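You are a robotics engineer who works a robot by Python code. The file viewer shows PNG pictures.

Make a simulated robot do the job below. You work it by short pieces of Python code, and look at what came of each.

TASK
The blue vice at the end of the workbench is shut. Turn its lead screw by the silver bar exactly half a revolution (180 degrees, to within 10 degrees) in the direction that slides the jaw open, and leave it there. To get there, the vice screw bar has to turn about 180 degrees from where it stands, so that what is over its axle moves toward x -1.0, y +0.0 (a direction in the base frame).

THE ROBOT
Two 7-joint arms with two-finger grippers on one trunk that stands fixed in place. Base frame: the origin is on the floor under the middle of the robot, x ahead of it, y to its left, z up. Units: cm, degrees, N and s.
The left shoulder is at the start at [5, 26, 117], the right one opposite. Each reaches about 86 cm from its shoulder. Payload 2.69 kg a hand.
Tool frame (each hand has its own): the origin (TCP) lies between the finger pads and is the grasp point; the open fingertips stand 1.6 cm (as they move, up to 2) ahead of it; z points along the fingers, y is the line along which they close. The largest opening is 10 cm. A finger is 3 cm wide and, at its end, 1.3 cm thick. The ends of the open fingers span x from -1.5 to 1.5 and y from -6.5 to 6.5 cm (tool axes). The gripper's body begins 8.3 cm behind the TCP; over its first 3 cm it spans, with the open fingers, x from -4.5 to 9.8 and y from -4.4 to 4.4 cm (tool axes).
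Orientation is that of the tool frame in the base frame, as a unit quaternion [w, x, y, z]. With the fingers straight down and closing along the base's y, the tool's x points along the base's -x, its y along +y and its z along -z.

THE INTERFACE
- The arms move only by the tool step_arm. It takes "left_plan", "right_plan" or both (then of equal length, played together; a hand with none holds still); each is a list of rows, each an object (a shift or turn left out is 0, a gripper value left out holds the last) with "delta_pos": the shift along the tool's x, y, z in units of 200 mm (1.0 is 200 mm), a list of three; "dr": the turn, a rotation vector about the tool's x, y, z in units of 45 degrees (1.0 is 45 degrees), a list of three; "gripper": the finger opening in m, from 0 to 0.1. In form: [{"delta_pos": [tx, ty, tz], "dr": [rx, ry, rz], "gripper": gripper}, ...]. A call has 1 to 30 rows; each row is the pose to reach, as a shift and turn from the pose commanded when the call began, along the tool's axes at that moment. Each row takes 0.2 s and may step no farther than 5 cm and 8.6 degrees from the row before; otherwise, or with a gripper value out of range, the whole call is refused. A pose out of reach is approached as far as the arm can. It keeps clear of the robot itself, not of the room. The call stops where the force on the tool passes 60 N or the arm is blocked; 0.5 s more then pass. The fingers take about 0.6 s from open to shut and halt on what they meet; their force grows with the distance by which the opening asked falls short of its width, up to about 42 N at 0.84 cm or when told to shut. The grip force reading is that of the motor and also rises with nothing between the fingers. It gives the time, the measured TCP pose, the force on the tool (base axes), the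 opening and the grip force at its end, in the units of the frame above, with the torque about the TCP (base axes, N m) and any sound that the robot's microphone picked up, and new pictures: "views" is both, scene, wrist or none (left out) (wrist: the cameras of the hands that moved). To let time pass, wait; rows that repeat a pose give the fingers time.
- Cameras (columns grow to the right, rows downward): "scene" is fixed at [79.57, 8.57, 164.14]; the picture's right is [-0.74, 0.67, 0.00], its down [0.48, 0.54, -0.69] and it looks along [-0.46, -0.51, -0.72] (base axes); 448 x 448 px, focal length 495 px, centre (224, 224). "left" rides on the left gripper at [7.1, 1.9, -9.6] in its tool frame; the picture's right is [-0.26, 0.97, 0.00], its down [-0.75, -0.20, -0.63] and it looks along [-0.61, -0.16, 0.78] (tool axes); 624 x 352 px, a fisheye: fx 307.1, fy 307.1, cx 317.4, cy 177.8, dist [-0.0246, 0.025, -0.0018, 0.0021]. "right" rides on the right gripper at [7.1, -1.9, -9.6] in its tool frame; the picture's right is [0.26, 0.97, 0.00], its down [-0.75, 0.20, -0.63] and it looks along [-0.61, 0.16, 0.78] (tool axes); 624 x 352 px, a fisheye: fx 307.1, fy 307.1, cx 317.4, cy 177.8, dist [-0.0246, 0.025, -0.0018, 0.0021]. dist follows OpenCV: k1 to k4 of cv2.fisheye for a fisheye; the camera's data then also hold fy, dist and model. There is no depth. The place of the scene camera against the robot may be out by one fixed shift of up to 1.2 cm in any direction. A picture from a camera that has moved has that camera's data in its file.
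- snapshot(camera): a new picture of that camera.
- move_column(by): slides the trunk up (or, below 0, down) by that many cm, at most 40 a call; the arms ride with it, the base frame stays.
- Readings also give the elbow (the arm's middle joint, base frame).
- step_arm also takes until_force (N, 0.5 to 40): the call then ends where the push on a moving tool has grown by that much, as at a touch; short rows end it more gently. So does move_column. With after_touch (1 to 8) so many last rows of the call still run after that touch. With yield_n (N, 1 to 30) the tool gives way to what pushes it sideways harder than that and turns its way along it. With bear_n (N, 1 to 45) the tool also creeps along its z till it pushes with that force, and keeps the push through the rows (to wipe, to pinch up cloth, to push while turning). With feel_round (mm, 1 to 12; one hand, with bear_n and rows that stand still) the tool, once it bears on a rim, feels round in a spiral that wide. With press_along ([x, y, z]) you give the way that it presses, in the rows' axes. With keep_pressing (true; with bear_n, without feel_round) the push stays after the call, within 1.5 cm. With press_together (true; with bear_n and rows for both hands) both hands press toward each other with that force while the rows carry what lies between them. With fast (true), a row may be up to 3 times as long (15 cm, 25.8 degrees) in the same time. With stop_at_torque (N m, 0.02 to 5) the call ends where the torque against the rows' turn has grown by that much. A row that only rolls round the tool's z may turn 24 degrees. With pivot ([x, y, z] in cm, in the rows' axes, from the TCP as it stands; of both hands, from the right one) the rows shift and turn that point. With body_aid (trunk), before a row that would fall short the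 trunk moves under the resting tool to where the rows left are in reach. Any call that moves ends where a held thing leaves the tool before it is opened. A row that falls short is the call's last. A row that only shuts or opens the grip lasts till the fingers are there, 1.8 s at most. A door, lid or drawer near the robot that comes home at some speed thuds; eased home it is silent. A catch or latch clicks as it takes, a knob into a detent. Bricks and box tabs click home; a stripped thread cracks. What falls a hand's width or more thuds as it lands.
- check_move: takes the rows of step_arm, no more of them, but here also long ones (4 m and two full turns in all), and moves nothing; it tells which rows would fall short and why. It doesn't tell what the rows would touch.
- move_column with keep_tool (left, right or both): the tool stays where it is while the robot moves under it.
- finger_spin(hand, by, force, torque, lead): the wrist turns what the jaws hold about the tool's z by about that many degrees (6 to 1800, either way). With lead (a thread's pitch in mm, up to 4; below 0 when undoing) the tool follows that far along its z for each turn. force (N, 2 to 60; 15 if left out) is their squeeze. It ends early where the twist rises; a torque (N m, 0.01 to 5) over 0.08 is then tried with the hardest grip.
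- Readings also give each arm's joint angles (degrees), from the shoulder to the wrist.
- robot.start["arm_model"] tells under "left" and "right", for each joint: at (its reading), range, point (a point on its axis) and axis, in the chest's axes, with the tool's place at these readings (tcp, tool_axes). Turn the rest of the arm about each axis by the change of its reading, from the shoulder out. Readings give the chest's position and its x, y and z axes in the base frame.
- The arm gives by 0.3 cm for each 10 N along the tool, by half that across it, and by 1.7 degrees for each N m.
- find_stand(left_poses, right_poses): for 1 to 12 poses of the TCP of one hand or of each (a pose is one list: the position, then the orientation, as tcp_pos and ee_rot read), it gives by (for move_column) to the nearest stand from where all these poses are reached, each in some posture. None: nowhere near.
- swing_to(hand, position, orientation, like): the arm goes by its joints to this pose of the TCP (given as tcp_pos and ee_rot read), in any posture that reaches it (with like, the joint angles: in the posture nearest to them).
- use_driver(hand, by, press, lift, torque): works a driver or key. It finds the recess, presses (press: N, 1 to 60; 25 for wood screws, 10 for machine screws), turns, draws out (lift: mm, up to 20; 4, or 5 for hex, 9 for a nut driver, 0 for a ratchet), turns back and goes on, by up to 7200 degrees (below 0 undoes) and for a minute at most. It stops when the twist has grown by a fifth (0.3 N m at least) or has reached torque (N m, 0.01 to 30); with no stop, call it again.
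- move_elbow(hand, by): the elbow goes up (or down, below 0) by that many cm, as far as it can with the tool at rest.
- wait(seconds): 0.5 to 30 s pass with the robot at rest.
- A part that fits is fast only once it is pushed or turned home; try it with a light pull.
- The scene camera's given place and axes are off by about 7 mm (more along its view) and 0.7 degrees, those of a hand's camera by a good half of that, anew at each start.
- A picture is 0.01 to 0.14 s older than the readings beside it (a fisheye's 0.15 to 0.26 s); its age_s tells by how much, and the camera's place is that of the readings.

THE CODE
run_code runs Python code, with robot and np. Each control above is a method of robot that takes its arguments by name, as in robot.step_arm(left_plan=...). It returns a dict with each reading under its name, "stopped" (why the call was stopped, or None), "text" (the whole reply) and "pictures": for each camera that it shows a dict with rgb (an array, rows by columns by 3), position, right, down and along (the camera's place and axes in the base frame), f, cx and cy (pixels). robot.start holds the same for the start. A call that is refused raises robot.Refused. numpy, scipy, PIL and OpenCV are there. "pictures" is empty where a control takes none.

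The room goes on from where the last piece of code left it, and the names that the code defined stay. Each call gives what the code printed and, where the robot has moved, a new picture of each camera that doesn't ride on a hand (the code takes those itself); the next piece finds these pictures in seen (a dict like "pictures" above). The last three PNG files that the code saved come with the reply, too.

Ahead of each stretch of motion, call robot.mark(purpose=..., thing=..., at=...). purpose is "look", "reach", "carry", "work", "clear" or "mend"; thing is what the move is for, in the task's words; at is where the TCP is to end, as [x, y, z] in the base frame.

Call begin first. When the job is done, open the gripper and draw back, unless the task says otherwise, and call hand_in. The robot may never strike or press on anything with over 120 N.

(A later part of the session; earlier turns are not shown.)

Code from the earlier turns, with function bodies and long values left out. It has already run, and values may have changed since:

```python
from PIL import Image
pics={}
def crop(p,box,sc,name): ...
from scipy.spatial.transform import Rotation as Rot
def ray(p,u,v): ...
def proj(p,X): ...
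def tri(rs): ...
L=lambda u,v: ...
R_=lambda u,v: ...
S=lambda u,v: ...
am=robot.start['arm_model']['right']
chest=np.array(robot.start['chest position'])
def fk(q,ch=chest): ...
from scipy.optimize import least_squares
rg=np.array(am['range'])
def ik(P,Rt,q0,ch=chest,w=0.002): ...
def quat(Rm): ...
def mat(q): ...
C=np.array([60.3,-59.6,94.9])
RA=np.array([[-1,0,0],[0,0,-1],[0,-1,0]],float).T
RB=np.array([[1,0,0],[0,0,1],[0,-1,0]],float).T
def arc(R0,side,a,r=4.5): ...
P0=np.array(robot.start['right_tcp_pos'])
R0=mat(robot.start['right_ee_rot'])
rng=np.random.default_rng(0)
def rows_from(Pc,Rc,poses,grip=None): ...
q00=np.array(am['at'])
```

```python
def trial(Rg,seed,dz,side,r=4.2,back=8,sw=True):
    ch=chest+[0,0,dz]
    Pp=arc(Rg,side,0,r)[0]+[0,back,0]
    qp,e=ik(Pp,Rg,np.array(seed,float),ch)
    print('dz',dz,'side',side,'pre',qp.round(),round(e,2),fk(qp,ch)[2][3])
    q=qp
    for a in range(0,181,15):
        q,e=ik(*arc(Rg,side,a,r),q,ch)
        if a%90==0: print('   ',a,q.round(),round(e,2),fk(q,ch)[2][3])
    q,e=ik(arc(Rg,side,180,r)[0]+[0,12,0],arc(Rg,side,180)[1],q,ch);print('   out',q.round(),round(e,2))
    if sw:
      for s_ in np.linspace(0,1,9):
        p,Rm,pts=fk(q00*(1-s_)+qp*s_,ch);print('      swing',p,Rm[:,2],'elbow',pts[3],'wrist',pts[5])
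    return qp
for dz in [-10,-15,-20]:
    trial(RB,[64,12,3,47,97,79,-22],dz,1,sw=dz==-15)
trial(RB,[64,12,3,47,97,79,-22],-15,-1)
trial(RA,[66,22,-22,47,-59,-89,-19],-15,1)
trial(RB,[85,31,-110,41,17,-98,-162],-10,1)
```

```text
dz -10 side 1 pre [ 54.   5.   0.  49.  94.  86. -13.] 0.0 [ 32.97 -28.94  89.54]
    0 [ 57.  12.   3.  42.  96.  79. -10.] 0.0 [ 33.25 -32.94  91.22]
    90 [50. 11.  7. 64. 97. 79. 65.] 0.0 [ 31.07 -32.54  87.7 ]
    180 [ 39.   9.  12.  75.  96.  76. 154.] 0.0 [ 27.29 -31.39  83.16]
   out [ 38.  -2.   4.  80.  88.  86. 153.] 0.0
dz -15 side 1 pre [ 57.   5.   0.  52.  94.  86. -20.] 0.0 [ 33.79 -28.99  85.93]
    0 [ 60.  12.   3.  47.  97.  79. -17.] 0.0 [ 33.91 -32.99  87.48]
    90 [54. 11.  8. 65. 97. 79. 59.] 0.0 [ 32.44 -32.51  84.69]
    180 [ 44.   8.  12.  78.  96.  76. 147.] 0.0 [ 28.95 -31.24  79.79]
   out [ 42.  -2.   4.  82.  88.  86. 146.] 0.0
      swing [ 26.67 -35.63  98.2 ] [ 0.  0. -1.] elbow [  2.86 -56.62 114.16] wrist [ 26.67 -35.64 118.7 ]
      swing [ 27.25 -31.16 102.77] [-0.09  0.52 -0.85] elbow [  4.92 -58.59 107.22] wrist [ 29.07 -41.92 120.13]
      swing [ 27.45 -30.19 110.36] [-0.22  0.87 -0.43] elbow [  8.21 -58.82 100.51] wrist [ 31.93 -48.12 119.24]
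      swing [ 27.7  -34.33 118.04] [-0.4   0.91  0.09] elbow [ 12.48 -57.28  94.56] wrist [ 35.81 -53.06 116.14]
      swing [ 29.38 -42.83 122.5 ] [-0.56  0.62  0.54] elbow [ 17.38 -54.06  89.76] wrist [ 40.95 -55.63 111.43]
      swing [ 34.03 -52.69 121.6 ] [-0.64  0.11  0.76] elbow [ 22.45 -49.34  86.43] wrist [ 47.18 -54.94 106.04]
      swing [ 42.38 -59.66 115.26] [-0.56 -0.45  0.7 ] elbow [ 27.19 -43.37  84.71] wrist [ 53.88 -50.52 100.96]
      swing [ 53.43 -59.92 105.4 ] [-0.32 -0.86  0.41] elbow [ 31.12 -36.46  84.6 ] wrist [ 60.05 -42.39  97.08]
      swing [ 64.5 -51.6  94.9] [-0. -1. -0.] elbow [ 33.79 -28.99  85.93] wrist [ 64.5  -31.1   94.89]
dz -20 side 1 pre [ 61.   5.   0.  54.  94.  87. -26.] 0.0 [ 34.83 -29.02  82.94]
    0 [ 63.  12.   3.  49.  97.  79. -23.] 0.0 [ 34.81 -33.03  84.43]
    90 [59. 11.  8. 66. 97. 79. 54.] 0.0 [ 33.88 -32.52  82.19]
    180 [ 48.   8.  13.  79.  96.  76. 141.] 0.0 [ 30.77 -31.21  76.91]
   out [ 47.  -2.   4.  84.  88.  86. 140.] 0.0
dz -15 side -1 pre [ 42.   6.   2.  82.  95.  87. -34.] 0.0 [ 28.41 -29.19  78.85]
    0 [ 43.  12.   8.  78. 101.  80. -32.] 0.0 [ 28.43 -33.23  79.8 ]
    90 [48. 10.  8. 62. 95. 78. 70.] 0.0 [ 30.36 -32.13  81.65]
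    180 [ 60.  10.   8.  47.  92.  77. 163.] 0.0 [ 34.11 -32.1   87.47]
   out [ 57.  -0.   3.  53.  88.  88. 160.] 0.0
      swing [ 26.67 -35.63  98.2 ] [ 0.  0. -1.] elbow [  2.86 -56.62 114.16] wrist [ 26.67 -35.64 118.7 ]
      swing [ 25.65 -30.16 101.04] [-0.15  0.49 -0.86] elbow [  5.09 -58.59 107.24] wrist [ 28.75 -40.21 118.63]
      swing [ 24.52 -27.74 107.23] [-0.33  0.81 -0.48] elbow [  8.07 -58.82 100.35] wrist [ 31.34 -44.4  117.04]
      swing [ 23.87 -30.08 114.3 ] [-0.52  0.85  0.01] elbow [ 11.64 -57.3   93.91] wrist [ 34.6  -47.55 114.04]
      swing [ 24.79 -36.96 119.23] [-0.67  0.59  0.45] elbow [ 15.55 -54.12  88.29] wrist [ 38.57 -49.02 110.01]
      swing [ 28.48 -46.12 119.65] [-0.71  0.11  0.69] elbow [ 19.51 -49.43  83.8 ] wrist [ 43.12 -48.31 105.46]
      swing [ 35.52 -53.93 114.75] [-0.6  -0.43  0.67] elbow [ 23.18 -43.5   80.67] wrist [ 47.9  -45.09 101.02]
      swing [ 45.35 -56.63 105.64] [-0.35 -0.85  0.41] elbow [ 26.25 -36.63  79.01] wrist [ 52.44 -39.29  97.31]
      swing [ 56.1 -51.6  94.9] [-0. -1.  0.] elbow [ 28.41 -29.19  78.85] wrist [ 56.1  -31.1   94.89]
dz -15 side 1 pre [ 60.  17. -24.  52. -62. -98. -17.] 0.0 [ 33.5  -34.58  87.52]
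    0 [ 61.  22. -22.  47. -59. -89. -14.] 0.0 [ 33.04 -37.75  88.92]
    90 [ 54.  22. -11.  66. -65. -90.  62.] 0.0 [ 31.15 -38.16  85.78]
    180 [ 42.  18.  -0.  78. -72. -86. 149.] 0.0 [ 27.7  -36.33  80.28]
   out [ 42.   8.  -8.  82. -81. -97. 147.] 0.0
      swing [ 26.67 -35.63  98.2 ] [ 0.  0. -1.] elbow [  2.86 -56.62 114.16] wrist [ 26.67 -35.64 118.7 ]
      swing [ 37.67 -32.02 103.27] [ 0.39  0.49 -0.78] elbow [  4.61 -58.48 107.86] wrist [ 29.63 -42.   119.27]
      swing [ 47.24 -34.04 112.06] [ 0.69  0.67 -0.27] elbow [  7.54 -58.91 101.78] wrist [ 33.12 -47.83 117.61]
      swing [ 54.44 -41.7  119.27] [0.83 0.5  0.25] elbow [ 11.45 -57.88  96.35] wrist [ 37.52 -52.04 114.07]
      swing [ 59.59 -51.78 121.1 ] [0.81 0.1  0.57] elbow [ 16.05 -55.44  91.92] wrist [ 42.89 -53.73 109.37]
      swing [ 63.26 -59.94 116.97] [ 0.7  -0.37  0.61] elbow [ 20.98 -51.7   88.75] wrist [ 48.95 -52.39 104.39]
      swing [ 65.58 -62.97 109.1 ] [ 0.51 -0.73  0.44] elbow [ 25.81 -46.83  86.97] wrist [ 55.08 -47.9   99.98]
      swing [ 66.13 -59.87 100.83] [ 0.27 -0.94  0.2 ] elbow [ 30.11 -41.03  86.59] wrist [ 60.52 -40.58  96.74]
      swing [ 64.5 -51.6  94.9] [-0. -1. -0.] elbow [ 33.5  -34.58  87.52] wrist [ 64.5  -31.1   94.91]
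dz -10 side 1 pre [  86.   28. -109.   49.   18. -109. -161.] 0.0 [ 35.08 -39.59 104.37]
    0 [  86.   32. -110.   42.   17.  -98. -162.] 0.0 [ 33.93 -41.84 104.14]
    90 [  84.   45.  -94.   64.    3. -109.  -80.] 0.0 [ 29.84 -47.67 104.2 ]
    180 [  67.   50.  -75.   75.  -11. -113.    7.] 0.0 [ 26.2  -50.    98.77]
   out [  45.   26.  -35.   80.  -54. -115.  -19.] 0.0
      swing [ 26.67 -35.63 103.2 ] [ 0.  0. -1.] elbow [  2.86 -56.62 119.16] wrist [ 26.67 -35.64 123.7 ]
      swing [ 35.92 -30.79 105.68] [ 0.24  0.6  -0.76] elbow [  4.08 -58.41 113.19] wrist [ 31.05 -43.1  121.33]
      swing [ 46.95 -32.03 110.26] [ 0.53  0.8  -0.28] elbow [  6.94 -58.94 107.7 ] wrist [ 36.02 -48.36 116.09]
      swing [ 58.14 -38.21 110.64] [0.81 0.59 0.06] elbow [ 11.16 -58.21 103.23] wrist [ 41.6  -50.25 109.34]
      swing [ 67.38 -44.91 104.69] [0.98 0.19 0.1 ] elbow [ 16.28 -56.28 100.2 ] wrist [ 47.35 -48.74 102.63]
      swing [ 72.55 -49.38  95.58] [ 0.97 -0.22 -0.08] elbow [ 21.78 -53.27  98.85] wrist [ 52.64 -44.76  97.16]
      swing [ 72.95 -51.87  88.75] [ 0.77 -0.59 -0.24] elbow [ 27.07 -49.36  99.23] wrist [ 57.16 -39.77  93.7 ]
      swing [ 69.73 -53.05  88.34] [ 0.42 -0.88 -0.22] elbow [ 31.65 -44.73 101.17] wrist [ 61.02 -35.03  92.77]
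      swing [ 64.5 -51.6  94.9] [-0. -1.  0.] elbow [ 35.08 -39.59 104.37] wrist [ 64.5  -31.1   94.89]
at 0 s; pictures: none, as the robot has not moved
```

```python
dz=-7;ch=chest+[0,0,dz]
Ps=P0+[0,0,dz];Pp=arc(RA,1,0,4.0)[0]+[0,9,0]
rv=Rot.from_matrix(RA@R0.T).as_rotvec()
for f in [0.25,0.35,0.45,0.6]:
  for seed in ([100,70,-85,115,-80,100,-135],[115,60,-105,110,-85,100,-135],[130,55,-125,110,-85,100,-135]):
    Pm=Ps*(1-f)+Pp*f;Rm=Rot.from_rotvec(rv*f).as_matrix()@R0
    qm,e=ik(Pm,Rm,np.array(seed,float),ch)
    path=np.array([fk(q00*(1-s_)+qm*s_,ch)[0] for s_ in np.linspace(0,1,21)])
    u=(Pm-Ps)/np.linalg.norm(Pm-Ps)
    print(f,qm.round(),round(e,2),'elbow',fk(qm,ch)[2][3],'dev',np.linalg.norm(np.cross(path-Ps,u),axis=1).max().round(1),'sink',(Pm[2]-path[:,2].min()).round(1))
    q=qm;em=0;mx=0
    for s_ in np.linspace(f,1,12):
        q,e=ik(Ps*(1-s_)+Pp*s_,Rot.from_rotvec(rv*s_).as_matrix()@R0,q,ch);em=max(em,e);mx=max(mx,q[5])
    print('      -> pre',q.round(),round(em,2),round(mx))
```

```text
0.25 [ 127.   70. -108.  125.  -84.  115. -130.] 0.0 elbow [ 15.98 -56.24 117.53] dev 3.8 sink 2.7
      -> pre [  93.   19. -140.   47. -133.  103. -148.] 0.0 115
0.25 [ 127.   70. -108.  125.  -84.  115. -130.] 0.0 elbow [ 15.98 -56.24 117.53] dev 3.8 sink 2.7
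      -> pre [  93.   19. -140.   47. -133.  103. -148.] 0.0 115
0.25 [ 140.   68. -123.  125.  -82.  110. -131.] 0.0 elbow [ 15.02 -55.79 120.2 ] dev 4.5 sink 3.0
      -> pre [  95.   17. -147.   47. -125.  100. -146.] 0.0 110
0.35 [ 125.   63. -113.  119.  -93.  115. -132.] 0.0 elbow [ 18.98 -54.64 118.79] dev 5.0 sink 3.6
      -> pre [  93.   19. -140.   47. -133.  103. -148.] 0.0 115
0.35 [ 125.   63. -113.  119.  -93.  115. -132.] 0.0 elbow [ 18.98 -54.64 118.79] dev 5.0 sink 3.6
      -> pre [  93.   19. -140.   47. -133.  103. -148.] 0.0 115
0.35 [ 136.   60. -127.  119.  -89.  109. -132.] 0.0 elbow [ 18.17 -53.81 122.08] dev 6.3 sink 4.0
      -> pre [  95.   17. -147.   47. -125.  100. -146.] 0.0 109
0.45 [ 122.   57. -117.  113. -101.  115. -134.] 0.0 elbow [ 22.03 -52.73 119.42] dev 6.5 sink 4.7
      -> pre [  93.   19. -139.   47. -133.  103. -148.] 0.0 115
0.45 [ 122.   57. -117.  113. -101.  115. -134.] 0.0 elbow [ 22.03 -52.73 119.42] dev 6.5 sink 4.7
      -> pre [  93.   19. -139.   47. -133.  103. -148.] 0.0 115
0.45 [ 133.   53. -131.  113.  -96.  107. -132.] 0.0 elbow [ 21.48 -51.4  123.31] dev 8.4 sink 5.4
      -> pre [  95.   17. -147.   47. -125.  100. -146.] 0.0 107
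0.6 [ 115.   48. -121.  101. -113.  115. -137.] 0.0 elbow [ 26.54 -49.45 118.99] dev 9.2 sink 6.9
      -> pre [  93.   20. -138.   47. -134.  103. -149.] 0.0 115
0.6 [ 117.   48. -123.  101. -112.  114. -137.] 0.0 elbow [ 26.53 -49.24 119.55] dev 9.5 sink 7.1
      -> pre [  93.   20. -139.   47. -133.  103. -148.] 0.0 114
0.6 [ 126.   42. -137.  101. -105.  106. -134.] 0.0 elbow [ 26.51 -47.14 123.63] dev 12.2 sink 8.3
      -> pre [  95.   17. -147.   47. -125.  100. -146.] 0.0 106
at 0 s; pictures: none, as the robot has not moved
```

```python
f,fr=0.33,0.22
Pm=Ps*(1-f)+Pp*f;Rm=Rot.from_rotvec(rv*fr).as_matrix()@R0
qm,e=ik(Pm,Rm,np.array([128,62,-117,119,-88,105,-133.]),ch)
path=np.array([fk(q00*(1-s_)+qm*s_,ch)[0] for s_ in np.linspace(0,1,21)])
print(qm.round(),e,Pm,'sink',Pm[2]-path[:,2].min())
assert e<0.05 and Pm[2]-path[:,2].min()<4.6
robot.mark(purpose='reach',thing='silver bar of the vice',at=[float(v) for v in arc(RA,1,0,4.0)[0]])
r=robot.move_column(by=-7);print(r['text'])
r=robot.swing_to(hand='right',position=[float(v) for v in Pm],orientation=quat(Rm),like=[float(v) for v in qm]);print(r['text'])
Pc=np.array(r['right_tcp_pos']);Rc=mat(r['right_ee_rot'])
def line(Pa,Ra,Pb,Rb,n,ease=True):
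    rv=Rot.from_matrix(Rb@Ra.T).as_rotvec();o=[]
    for i in range(1,n+1):
        s=i/n
        if ease: s=0.5*s+0.5*(3*s*s-2*s**3)
        o.append((Pa*(1-s)+Pb*s,Rot.from_rotvec(rv*s).as_matrix()@Ra))
    return o
poses=line(Pc,Rc,Pp,RA,12)+[arc(RA,1,a,4.0) for a in range(0,181,15)]
print(robot.check_move(right_plan=rows_from(Pc,Rc,poses))['text'])
```

```text
[ 131.   68. -116.  118.  -85.  109. -136.] 8.71502681310574e-05 [ 39.09 -40.72 102.36] sink 2.5687571719213764
t: 1.4
left_tcp_pos: [37.6, -2.25, 103.54]
left_ee_rot: [0.0, 0.0, 1.0, 0.0]
left_wrist_force: [-1.2, 0.2, 0.6]
left_ft_torque: [-0.03, 0.0, 0.04]
left_finger_gap: 9.99
left_grasp_force: 0.1
left_joint angles: [112.4, 9.8, -89.1, 98.7, -67.5, 91.2, -90.6]
left_elbow: [35.41, 29.44, 122.58]
right_tcp_pos: [26.57, -35.62, 106.13]
right_ee_rot: [0.0, -0.001, 1.0, 0.0]
right_wrist_force: [0.1, 0.1, 0.1]
right_ft_torque: [0.0, 0.01, 0.01]
right_finger_gap: 9.99
right_grasp_force: 0.1
right_joint angles: [19.6, 111.0, 9.6, 134.3, -54.7, 96.1, -135.7]
right_elbow: [2.87, -56.44, 121.85]
trunk travel left (down, up): [-15.8, 16.5]
chest position: [0.12, 0.03, 110.01]
chest axes: [[1.0, 0.0, 0.0002], [0.0, 1.0, -0.0001], [-0.0002, 0.0001, 1.0]]
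t: 5.6
left_tcp_pos: [37.52, -2.19, 103.47]
left_ee_rot: [0.0, 0.0, 1.0, 0.0]
left_wrist_force: [0.1, 0.4, 0.4]
left_ft_torque: [-0.02, -0.02, -0.03]
left_finger_gap: 9.99
left_grasp_force: 0.0
left_joint angles: [112.4, 9.8, -89.1, 98.7, -67.5, 91.2, -90.6]
left_elbow: [35.41, 29.44, 122.58]
right_tcp_pos: [39.18, -40.84, 102.36]
right_ee_rot: [0.0, -0.002, 0.985, -0.173]
right_wrist_force: [-0.5, -0.3, -1.9]
right_ft_torque: [-0.02, 0.03, 0.05]
right_finger_gap: 9.99
right_grasp_force: 0.1
right_joint angles: [127.1, 68.7, -111.1, 118.1, -86.3, 110.5, -135.7]
right_elbow: [16.16, -56.08, 117.75]
trunk travel left (down, up): [-15.8, 16.5]
chest position: [0.04, -0.01, 110.03]
chest axes: [[1.0, 0.0, -0.0002], [0.0, 1.0, 0.0], [0.0002, 0.0, 1.0]]
right hand would fall short: row 25 (row 25: joint 7 at its end (1 is at the shoulder); short by 0.5 cm and 179.0 degrees; another posture of the arm reaches the last pose; with body_aid the robot looks for a place from which the rows are in reach)
at 6 s; pictures: scene
```

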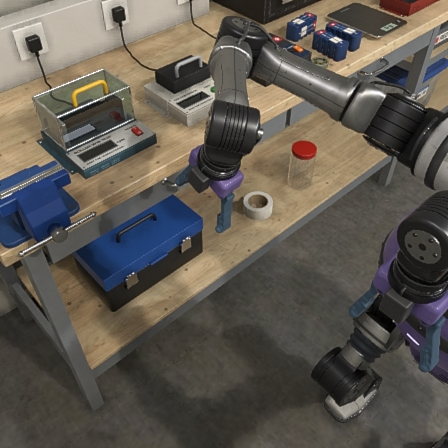

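```python
Pp=arc(RA,1,0,4.0)[0]+[0,7,0]
poses=line(Pc,Rc,Pp,RA,12)
r=robot.step_arm(right_plan=rows_from(Pc,Rc,poses,np.linspace(0.095,0.045,12)),views='wrist');print(r['text'])
def shot(c,n=3):
    rr=[robot.snapshot(camera=c)['pictures'][c] for i in range(n)]
    p=dict(rr[-1]); p['rgb']=np.mean([q['rgb'].astype(float) for q in rr],0).round().astype(np.uint8);return p
p1=shot('right')
print({k:v for k,v in p1.items() if k!='rgb'})
Image.fromarray(p1['rgb']).resize((1872,1056),Image.BICUBIC).save('right.png')
for X in [[52.65,-60,94.83],[67.92,-59.75,94.91],[60.34,-58.75,94.91]]: print(proj(p1,X)*3)
```

```text
t: 8.4
left_tcp_pos: [37.5, -2.29, 103.52]
left_ee_rot: [0.001, 0.0, 1.0, 0.0]
left_wrist_force: [-0.9, 0.0, 0.1]
left_ft_torque: [-0.01, 0.02, 0.02]
left_finger_gap: 9.99
left_grasp_force: 0.1
left_joint angles: [112.0, 9.8, -88.8, 98.7, -67.8, 91.5, -90.5]
left_elbow: [35.09, 29.77, 122.37]
right_tcp_pos: [64.12, -52.67, 94.88]
right_ee_rot: [-0.002, 0.004, 0.707, -0.707]
right_wrist_force: [0.1, -0.2, -0.8]
right_ft_torque: [0.01, 0.02, 0.0]
right_finger_gap: 4.47
right_grasp_force: 0.1
right_joint angles: [91.9, 21.6, -136.7, 45.4, -136.1, 101.6, -149.7]
right_elbow: [36.2, -36.71, 109.42]
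right joints allow a turn about the tool's z of: [330.0, -20.0]
trunk travel left (down, up): [-15.8, 16.5]
chest position: [-0.0, -0.01, 110.07]
chest axes: [[1.0, 0.0, 0.0003], [0.0, 1.0, 0.0], [-0.0003, 0.0, 1.0]]
{'position': array([ 57.23, -42.91,  96.82]), 'right': array([-0.25,  0.  , -0.97]), 'down': array([ 0.76,  0.62, -0.2 ]), 'along': array([ 0.6 , -0.78, -0.16]), 'f': 307.1, 'cx': 317.4, 'cy': 177.8, 'fy': 307.1, 'dist': array([-0.02,  0.03, -0.  ,  0.  ]), 'model': 'fisheye', 'age_s': 0.218}
[1133.63 -283.26]
[910.19 439.14]
[1011.82  114.96]
at 8 s; pictures: scene, right.png
```

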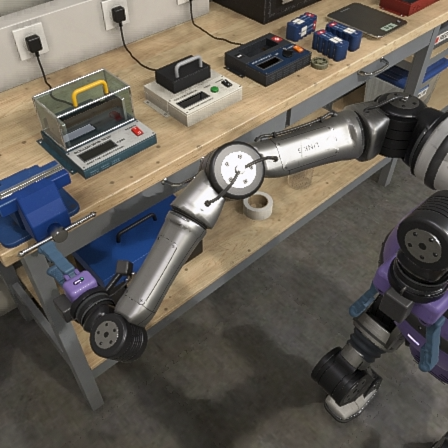

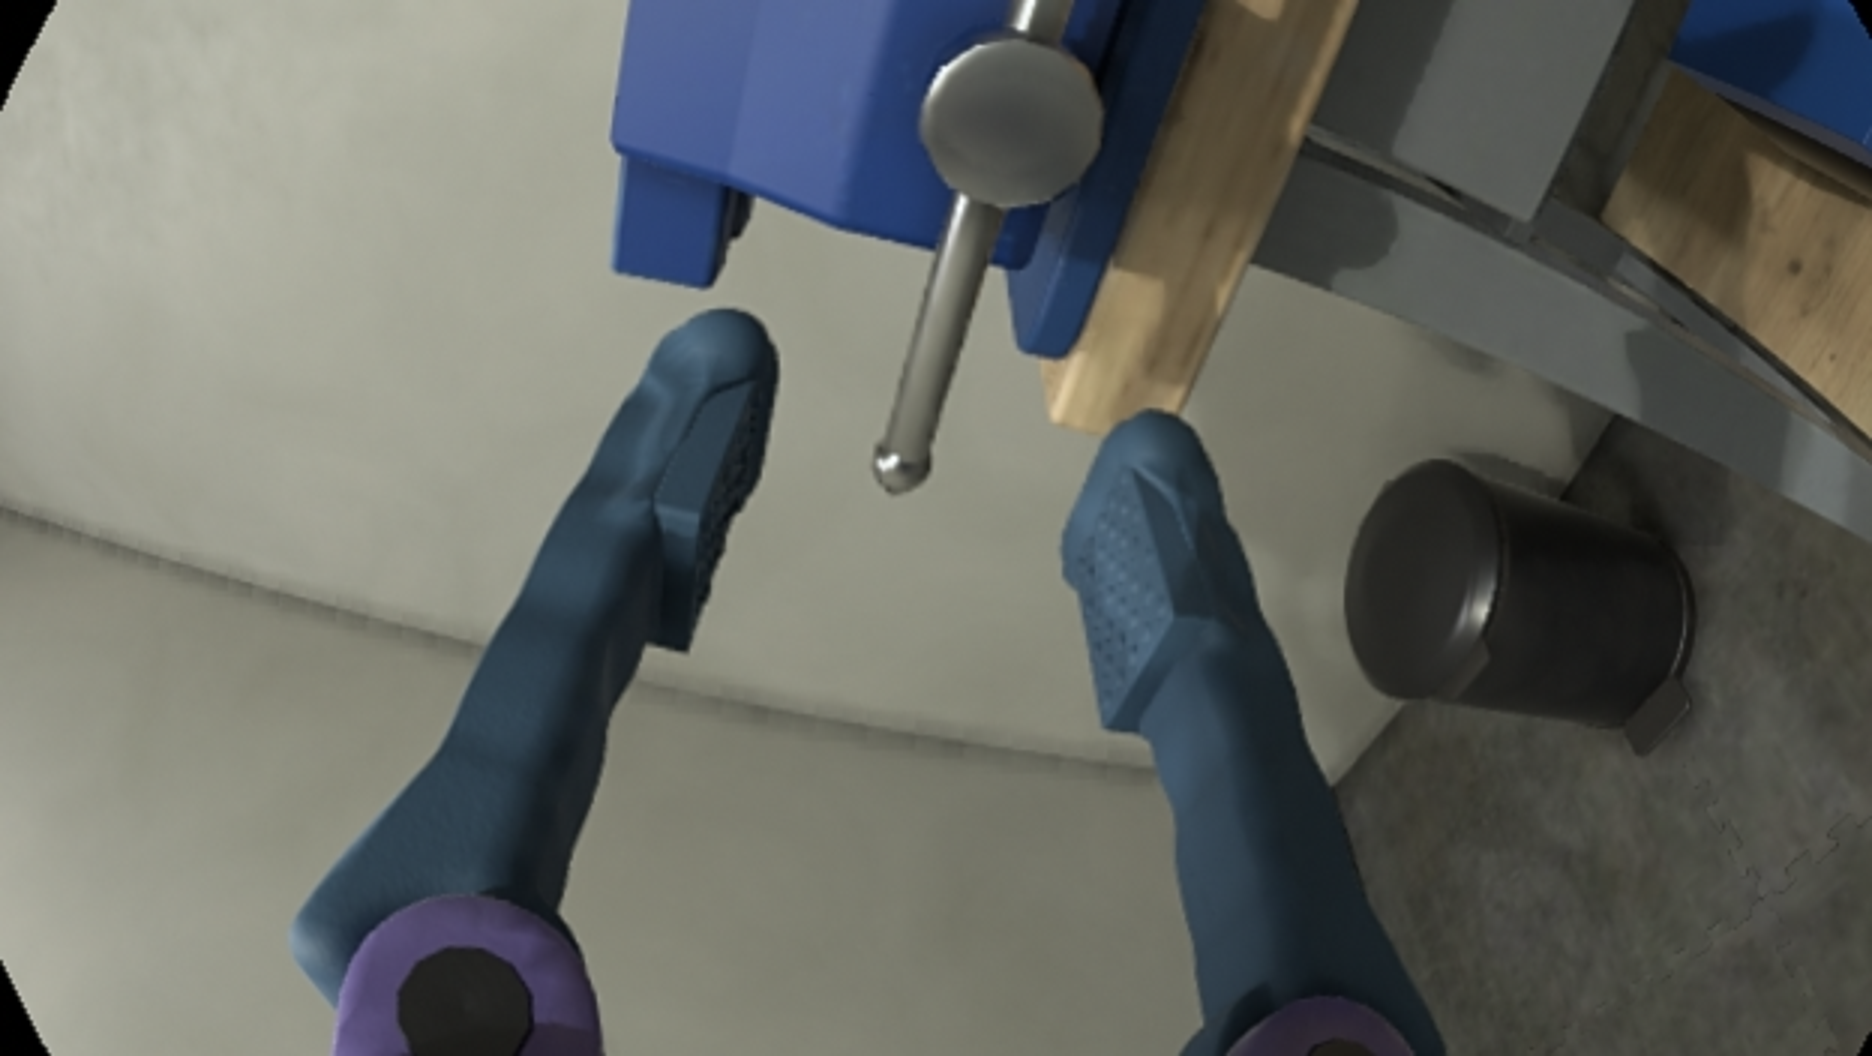

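```python
W=lambda u,v:ray(p1,u/3-.5,v/3-.5)
def triw(rs):
    X,_=tri(rs)
    A=np.zeros((3,3));b=np.zeros(3)
    for o,d in rs:
        w=1/(0.3**2+(np.linalg.norm(X-o)*0.006)**2)
        M=w*(np.eye(3)-np.outer(d,d));A+=M;b+=M@o
    X=np.linalg.solve(A,b)
    return X,[round(float(np.linalg.norm(np.cross(X-o,d))),2) for o,d in rs]
print('far',triw([L(897,680),S(213,938),W(902,466)]))
print('hub face',triw([L(688,470),S(612,765),W(1012,123)]))
print('front top far corner',triw([L(672,668),S(335,680),W(835,226)]))
print('front top near corner',triw([L(447,462),S(668,495),R_(595,545)]))
print('jaw far',triw([L(630,962),R_(515,945),W(613,268)]))
def onY(r,y): o,d=r;return o+d*(y-o[1])/d[1]
for y in [-58.5,-59,-59.5,-60]:
    print(y,'ball',onY(W(902,466),y),'hub',onY(W(1012,123),y+1.1),'bar',onY(W(978,205),y),onY(W(1042,5),y),'dia',np.linalg.norm(onY(W(954,200),y)-onY(W(1003,212),y)),'hubdia',np.linalg.norm(onY(W(921,115),y+1.1)-onY(W(1103,128),y+1.1)))
Pc=np.array(r['right_tcp_pos']);Rc=mat(r['right_ee_rot'])
for t in [[0,0,0],[0,2.23,0],[0,-2.23,0],[0,2.8,1.8],[0,-2.8,1.8]]: print(t,(proj(p1,Pc+Rc@np.array(t))+.5)*3)
# symmetric pad corners
for a,b in [((700,514),(1176,618)),((688,650),(1107,728)),((757,380),(1133,468))]:
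    (o,d1),(_,d2)=W(*a),W(*b)
    o=Rc.T@(o-Pc);d1=Rc.T@d1;d2=Rc.T@d2
    s=np.linalg.lstsq(np.c_[-d1,d2],np.array([0,4.47,0]),rcond=None)[0]
    print(o+d1*s[0],o+d2*s[1])
```

```text
far (array([ 68.1 , -59.3 ,  95.05]), [0.33, 0.37, 0.18])
hub face (array([ 60.42, -58.74,  94.9 ]), [0.06, 0.13, 0.04])
front top far corner (array([ 63.97, -61.49,  97.56]), [0.29, 0.2, 0.15])
front top near corner (array([ 56.64, -61.52,  97.26]), [0.22, 0.41, 0.31])
jaw far (array([ 67.1 , -64.05, 102.85]), [0.13, 0.63, 0.29])
-58.5 ball [ 67.78 -58.5   95.1 ] hub [ 60.19 -57.4   95.06] bar [ 62.02 -58.5   95.08] [ 58.28 -58.5   95.03] dia 0.8874384422568483 hubdia 2.876154079205131
-59 ball [ 68.12 -59.    95.05] hub [ 60.29 -57.9   95.  ] bar [ 62.17 -59.    95.03] [ 58.31 -59.    94.97] dia 0.9159002268064622 hubdia 2.9754002517104827
-59.5 ball [ 68.46 -59.5   94.99] hub [ 60.39 -58.4   94.94] bar [ 62.33 -59.5   94.97] [ 58.34 -59.5   94.91] dia 0.944362011356062 hubdia 3.074646424215848
-60 ball [ 68.79 -60.    94.94] hub [ 60.49 -58.9   94.88] bar [ 62.48 -60.    94.92] [ 58.38 -60.    94.86] dia 0.972823795905676 hubdia 3.1738925967212013
[0, 0, 0] [961.33 497.09]
[0, 2.23, 0] [1118.6   531.14]
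[0, -2.23, 0] [794.43 461.9 ]
[0, 2.8, 1.8] [1136.09  465.21]
[0, -2.8, 1.8] [773.84 383.74]
[ 1.8  -2.86 -3.55] [ 1.74  1.61 -3.6 ]
[-0.02 -2.86 -3.5 ] [-0.04  1.61 -3.52]
[ 1.61 -2.8  -0.86] [ 1.58  1.67 -0.88]
at 8 s; pictures: none, as the robot has not moved
```

```python
def two(p,b1,b2,sc,name,g=0.6):
    im=(255*(p['rgb']/255.)**g).astype(np.uint8)
    a=[np.array(Image.fromarray(im).crop(b).resize(((b[2]-b[0])*sc,(b[3]-b[1])*sc),Image.BICUBIC)) for b in (b1,b2)]
    Image.fromarray(np.hstack(a)).save(name)
two(pics['right'],(130,85,210,225),(390,140,470,280),8,'a.png')
two(p1,(190,90,270,230),(345,125,425,265),8,'b.png')
```

```text
at 8 s; pictures: a.png, b.png
```

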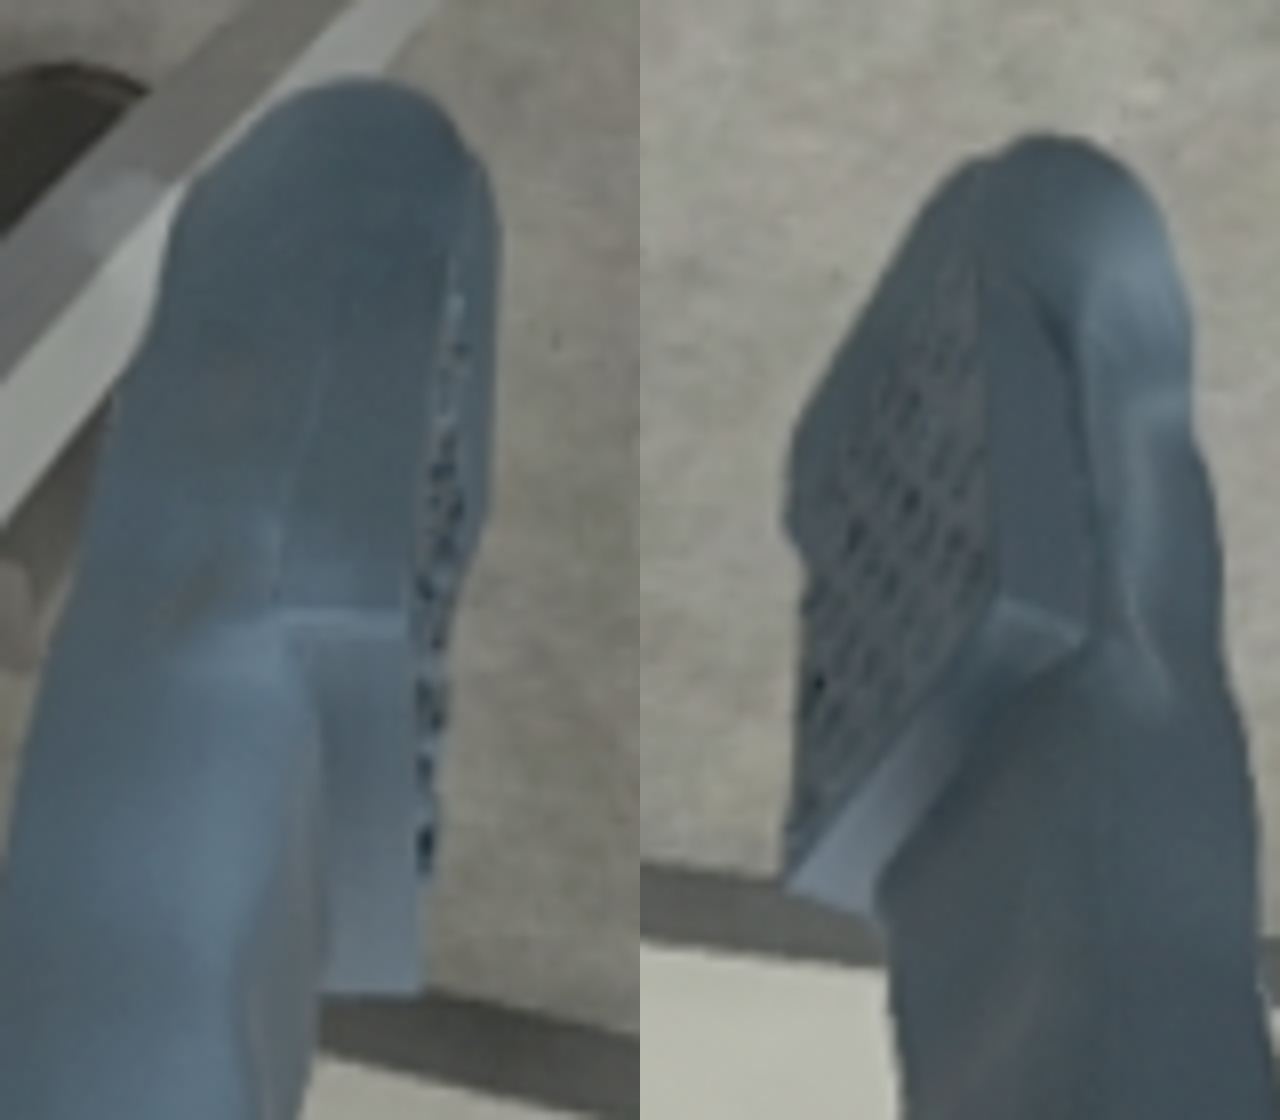

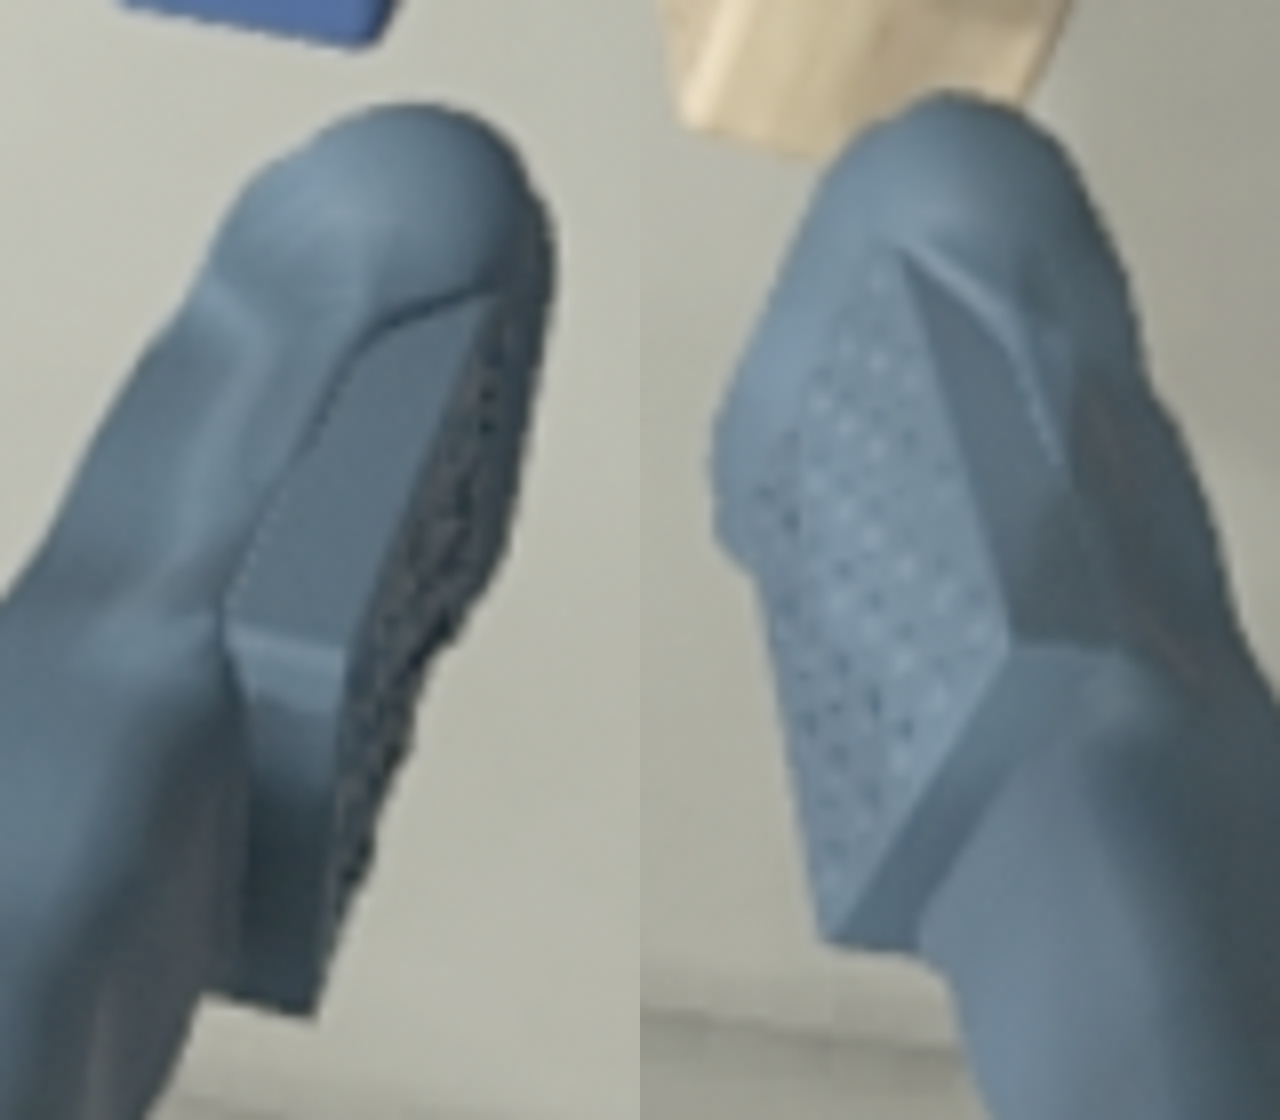

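```python
st=robot.start
views={'S':(pics['scene'],'s',np.eye(3),np.zeros(3)),
 'L':(pics['left'],'l',mat(st['left_ee_rot']),np.array(st['left_tcp_pos'])),
 'R':(pics['right'],'r',mat(st['right_ee_rot']),np.array(st['right_tcp_pos'])),
 'W':(p1,'r',Rc.copy(),Pc.copy())}
px={'L':lambda u,v:(10+u/10-.5,220+v/10-.5),'R':lambda u,v:(20+u/7-.5,145+v/7-.5),'S':lambda u,v:(u/10-.5,160+v/10-.5),'W':lambda u,v:(u/3-.5,v/3-.5)}
obs={'near':{'L':(408,225),'R':(683,360),'S':(930,543)},
'far':{'L':(897,680),'S':(213,938),'W':(902,466)},
'hub':{'L':(688,470),'S':(612,765),'W':(1012,123)},
'ftf':{'L':(672,668),'S':(335,680),'W':(835,226)},
'ftn':{'L':(447,462),'S':(668,495),'R':(595,545)},
'jf':{'L':(630,962),'R':(515,945),'W':(613,268)},
'jn':{'L':(130,580),'R':(333,587),'S':(680,125)},
'bc':{'L':(865,575),'S':(5,950),'W':(1055,422)}}
pad={'R':[(1,-1,130+408/8,85+615/8),(-1,-1,130+421/8,85+993/8),(1,1,390+(1001-640)/8,140+601/8),(-1,1,390+(786-640)/8,140+889/8)],
'W':[(1,-1,190+346/8,90+652/8),(-1,-1,190+316/8,90+1020/8),(1,1,345+(1009-640)/8,125+645/8),(-1,1,345+(822-640)/8,125+941/8)]}
def adj(v,cam):
    p,c,Rt,_=views[v];e=cam[c];Q=Rot.from_rotvec(Rt@np.radians(e[3:])).as_matrix()
    q=dict(p);q['position']=p['position']+Rt@e[:3]
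    for k in ['right','down','along']:q[k]=Q@p[k]
    return q
def solve():
    names=list(obs)
    def unpack(x):
        cam={'s':x[:6],'l':x[6:12],'r':x[12:18]};n=18+3*len(names)
        return cam,dict(zip(names,x[18:n].reshape(-1,3))),x[n:]
    def res(x):
        cam,X,g=unpack(x);o=[cam['s']/np.r_[[.6]*3,[.45]*3],cam['l']/np.r_[[.3]*3,[.3]*3],cam['r']/np.r_[[.25]*3,[.25]*3]]
        A={v:adj(v,cam) for v in views}
        for n in names:
            for v,uv in obs[n].items(): o.append((proj(A[v],X[n])-px[v](*uv))/(0.6 if v in 'SLR' else 1.2))
        for i,v in enumerate(pad):
            for sx,sy,u,w in pad[v]:
                o.append((proj(A[v],views[v][3]+views[v][2]@np.array([sx*g[0],sy*g[1+2*i],g[2+2*i]]))-[u-.5,w-.5])/1.0)
        return np.concatenate(o)
    x0=np.r_[np.zeros(18),np.concatenate([tri([ray(views[v][0],*px[v](*uv)) for v,uv in obs[n].items()])[0] for n in names]),1,np.tile([3,-2.7],len(pad))]
    s=least_squares(res,x0);cam,X,g=unpack(s.x);sd=unpack(np.sqrt(np.diag(np.linalg.inv(s.jac.T@s.jac))))
    print('chi2',2*s.cost,len(s.fun)-len(x0));print(cam,g)
    for n in names:print(n,X[n],sd[1][n])
    return cam,X
cam,X=solve()
d=X['far']-X['near'];print('bar tilt',np.degrees(np.arctan2(d[2],d[0])),'yaw',np.degrees(np.arctan2(d[1],d[0])))
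print(Rc.T@(p1['position']-Pc))
```

```text
chi2 177.00789830487784 35
{'s': array([-0.18,  0.36, -0.02,  0.24,  0.21, -0.08]), 'l': array([ 0.07,  0.02,  0.14, -0.21, -0.12,  0.13]), 'r': array([ 0.68,  0.16, -0.01,  0.35, -0.39, -0.39])} [ 1.13  4.67 -1.95  2.79 -2.06]
near [ 52.21 -59.09  94.89] [0.22 0.2  0.13]
far [ 67.43 -58.86  94.92] [0.24 0.21 0.09]
hub [ 59.76 -57.97  94.89] [0.21 0.26 0.08]
ftf [ 63.29 -60.81  97.43] [0.22 0.23 0.08]
ftn [ 56.27 -61.1   97.36] [0.23 0.21 0.13]
jf [ 66.81 -64.   102.84] [0.24 0.21 0.11]
jn [ 52.82 -64.12 102.76] [0.23 0.21 0.12]
bc [ 69.7  -66.06  90.13] [0.26 0.28 0.14]
bar tilt 0.12774490103574526 yaw 0.8685244733805985
[ 6.97 -1.96 -9.7 ]
at 8 s; pictures: none, as the robot has not moved
```

```python
pad_all=pad
for v in pad_all:
    p,_,Rt,Pt=views[v]
    for (i,j) in [(0,2),(1,3)]:
        o,d1=ray(p,pad_all[v][i][2]-.5,pad_all[v][i][3]-.5);_,d2=ray(p,pad_all[v][j][2]-.5,pad_all[v][j][3]-.5)
        o=Rt.T@(o-Pt);d1=Rt.T@d1;d2=Rt.T@d2
        for z in [-2.0,-2.6]: print(v,z,o+d1*(z-o[2])/d1[2],o+d2*(z-o[2])/d2[2])
A={v:adj(v,cam) for v in views}
for n in obs: print(n,{v:(proj(A[v],X[n])-px[v](*uv)).round(1) for v,uv in obs[n].items()})
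pad={}
cam2,X2=solve()
pad=pad_all
```

```text
R -2.0 [ 0.69 -4.61 -2.  ] [ 0.58  4.66 -2.  ]
R -2.6 [ 1.2  -4.38 -2.6 ] [ 1.1   4.16 -2.6 ]
R -2.0 [-1.58 -4.64 -2.  ] [-1.67  4.63 -2.  ]
R -2.6 [-0.9 -4.4 -2.6] [-0.98  4.13 -2.6 ]
W -2.0 [ 0.49 -3.09 -2.  ] [ 0.38  2.5  -2.  ]
W -2.6 [ 1.  -3.  -2.6] [ 0.9   2.15 -2.6 ]
W -2.0 [-1.76 -3.07 -2.  ] [-1.77  2.44 -2.  ]
W -2.6 [-1.08 -2.98 -2.6 ] [-1.09  2.1  -2.6 ]
near {'L': array([0.1, 0.2]), 'R': array([ 0.1, -0.1]), 'S': array([-0. , -0.1])}
far {'L': array([0.3, 0.4]), 'S': array([0. , 0.4]), 'W': array([ 0.1, -1. ])}
hub {'L': array([-0.4, -0.2]), 'S': array([ 0.3, -0.2]), 'W': array([-0.1,  0.8])}
ftf {'L': array([0.7, 0.2]), 'S': array([-0.1, -0. ]), 'W': array([ 0.1, -0.9])}
ftn {'L': array([-0.4, -0. ]), 'S': array([-0.2,  0. ]), 'R': array([ 0.3, -0. ])}
jf {'L': array([-0.8,  0.3]), 'R': array([0.6, 0.9]), 'W': array([ 1.9, -0.4])}
jn {'L': array([ 0.6, -0.7]), 'R': array([-0.5,  0.5]), 'S': array([ 0.2, -0.1])}
bc {'L': array([-0. , -0.2]), 'S': array([-0.,  0.]), 'W': array([-0.2,  0.1])}
Traceback (most recent call last):
  File "code14", line 12, in <module>
    cam2,X2=solve()
            ~~~~~^^
  File "code13", line 38, in solve
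    s=least_squares(res,x0);cam,X,g=unpack(s.x);sd=unpack(np.sqrt(np.diag(np.linalg.inv(s.jac.T@s.jac))))
                                                                          ~~~~~~~~~~~~~^^^^^^^^^^^^^^^
numpy.linalg.LinAlgError: Singular matrix
at 8 s; pictures: none, as the robot has not moved
```

```python
pad=pad_all
Mc=np.array([[0.2588,0.9659,0],[-0.75,0.201,-0.630],[-0.6087,0.1631,0.7765]]).T
def toolof(p):
    Rt=Rot.from_matrix(np.c_[p['right'],p['down'],p['along']]@np.linalg.inv(Mc)).as_matrix()
    return Rt,p['position']-Rt@np.array([7.1,-1.9,-9.6])
for v in 'RW':
    p=views[v][0];views[v]=(p,'r',*toolof(p));print(toolof(p)[1],np.round(quat(toolof(p)[0]),4).tolist())
cam,X=solve()
d=X['far']-X['near'];print('bar tilt',np.degrees(np.arctan2(d[2],d[0])),'yaw',np.degrees(np.arctan2(d[1],d[0])))
```

```text
[ 26.62 -35.63 113.06] [-0.0, -0.0001, 1.0, 0.0002]
[ 64.26 -52.57  94.95] [-0.0013, 0.0045, 0.7072, -0.707]
chi2 23.79864604213904 35
{'s': array([ 0.02,  0.44, -0.11,  0.34,  0.05, -0.03]), 'l': array([-0.2 ,  0.05,  0.23, -0.31, -0.1 , -0.1 ]), 'r': array([ 0.06,  0.29, -0.03,  0.07, -0.25, -0.44])} [ 1.05  4.33 -2.54  2.6  -2.44]
near [ 52.69 -58.77  94.76] [0.23 0.2  0.13]
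far [ 67.87 -58.64  94.74] [0.24 0.21 0.09]
hub [ 60.26 -57.69  94.72] [0.21 0.26 0.09]
ftf [ 63.76 -60.57  97.22] [0.22 0.23 0.08]
ftn [ 56.74 -60.77  97.22] [0.23 0.21 0.13]
jf [ 67.29 -63.75 102.59] [0.25 0.21 0.11]
jn [ 53.3  -63.79 102.62] [0.23 0.21 0.12]
bc [ 70.16 -65.82  89.94] [0.26 0.28 0.14]
bar tilt -0.09999364915003596 yaw 0.4773727636158176
at 8 s; pictures: none, as the robot has not moved
```

```python
C=np.array([60.26,-58.4,94.73]);rad=4.8
Pg=arc(RA,1,0,rad)[0]
Pcmd=np.array([64.22,-52.6,94.93]);Rcmd=toolof(p1)[0]
print(robot.check_move(right_plan=rows_from(Pcmd,Rcmd,[arc(RA,1,a,rad) for a in list(range(0,171,10))+[178]]))['text'])
robot.mark(purpose='reach',thing='silver bar of the vice',at=[float(v) for v in Pg])
r=robot.step_arm(right_plan=rows_from(Pcmd,Rcmd,line(Pcmd,Rcmd,Pg,RA,5),np.linspace(0.042,0.03,5)));print(r['text'])
Pcmd,Rcmd=Pg.copy(),RA.copy()
p2=shot('right');print(toolof(p2))
Image.fromarray(p2['rgb']).resize((1872,1056),Image.BICUBIC).save('right.png')
views['V']=(p2,'r',*toolof(p2));px['V']=px['W']
for n in X: print(n,(proj(adj('V',cam),X[n])+.5)*3)
crop(shot('scene'),(0,190,100,290),10,'s.png')
```

```text
every row is in reach
t: 9.8
left_tcp_pos: [37.51, -2.28, 103.48]
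left_ee_rot: [0.0, 0.0, 1.0, 0.0]
left_wrist_force: [-0.6, -0.2, 0.6]
left_ft_torque: [-0.02, -0.01, 0.02]
left_finger_gap: 9.99
left_grasp_force: 0.0
left_joint angles: [112.0, 9.8, -88.8, 98.7, -67.8, 91.5, -90.5]
left_elbow: [35.22, 29.91, 122.44]
right_tcp_pos: [65.04, -58.32, 94.63]
right_ee_rot: [0.003, -0.003, 0.708, -0.706]
right_wrist_force: [-1.0, -0.4, 1.0]
right_ft_torque: [0.0, 0.02, 0.03]
right_finger_gap: 3.01
right_grasp_force: 0.1
right_joint angles: [89.5, 23.6, -138.0, 37.1, -137.1, 92.4, -152.9]
right_elbow: [35.9, -37.95, 108.21]
right joints allow a turn about the tool's z of: [330.0, -20.0]
trunk travel left (down, up): [-15.8, 16.5]
chest position: [0.01, -0.01, 110.05]
chest axes: [[1.0, 0.0, 0.0001], [0.0, 1.0, 0.0], [-0.0001, 0.0, 1.0]]
(array([[-1.  , -0.  ,  0.01],
       [-0.01,  0.  , -1.  ],
       [ 0.  , -1.  , -0.  ]]), array([ 65.03, -58.26,  94.71]))
near [1251.65 -475.24]
far [881.73 628.1 ]
hub [1046.32  177.75]
ftf [784.94 299.83]
ftn [ 908.59 -194.52]
jf [519.99 337.44]
jn [ 628.87 -428.23]
bc [1075.28  514.77]
at 10 s; pictures: scene, right.png, s.png
```

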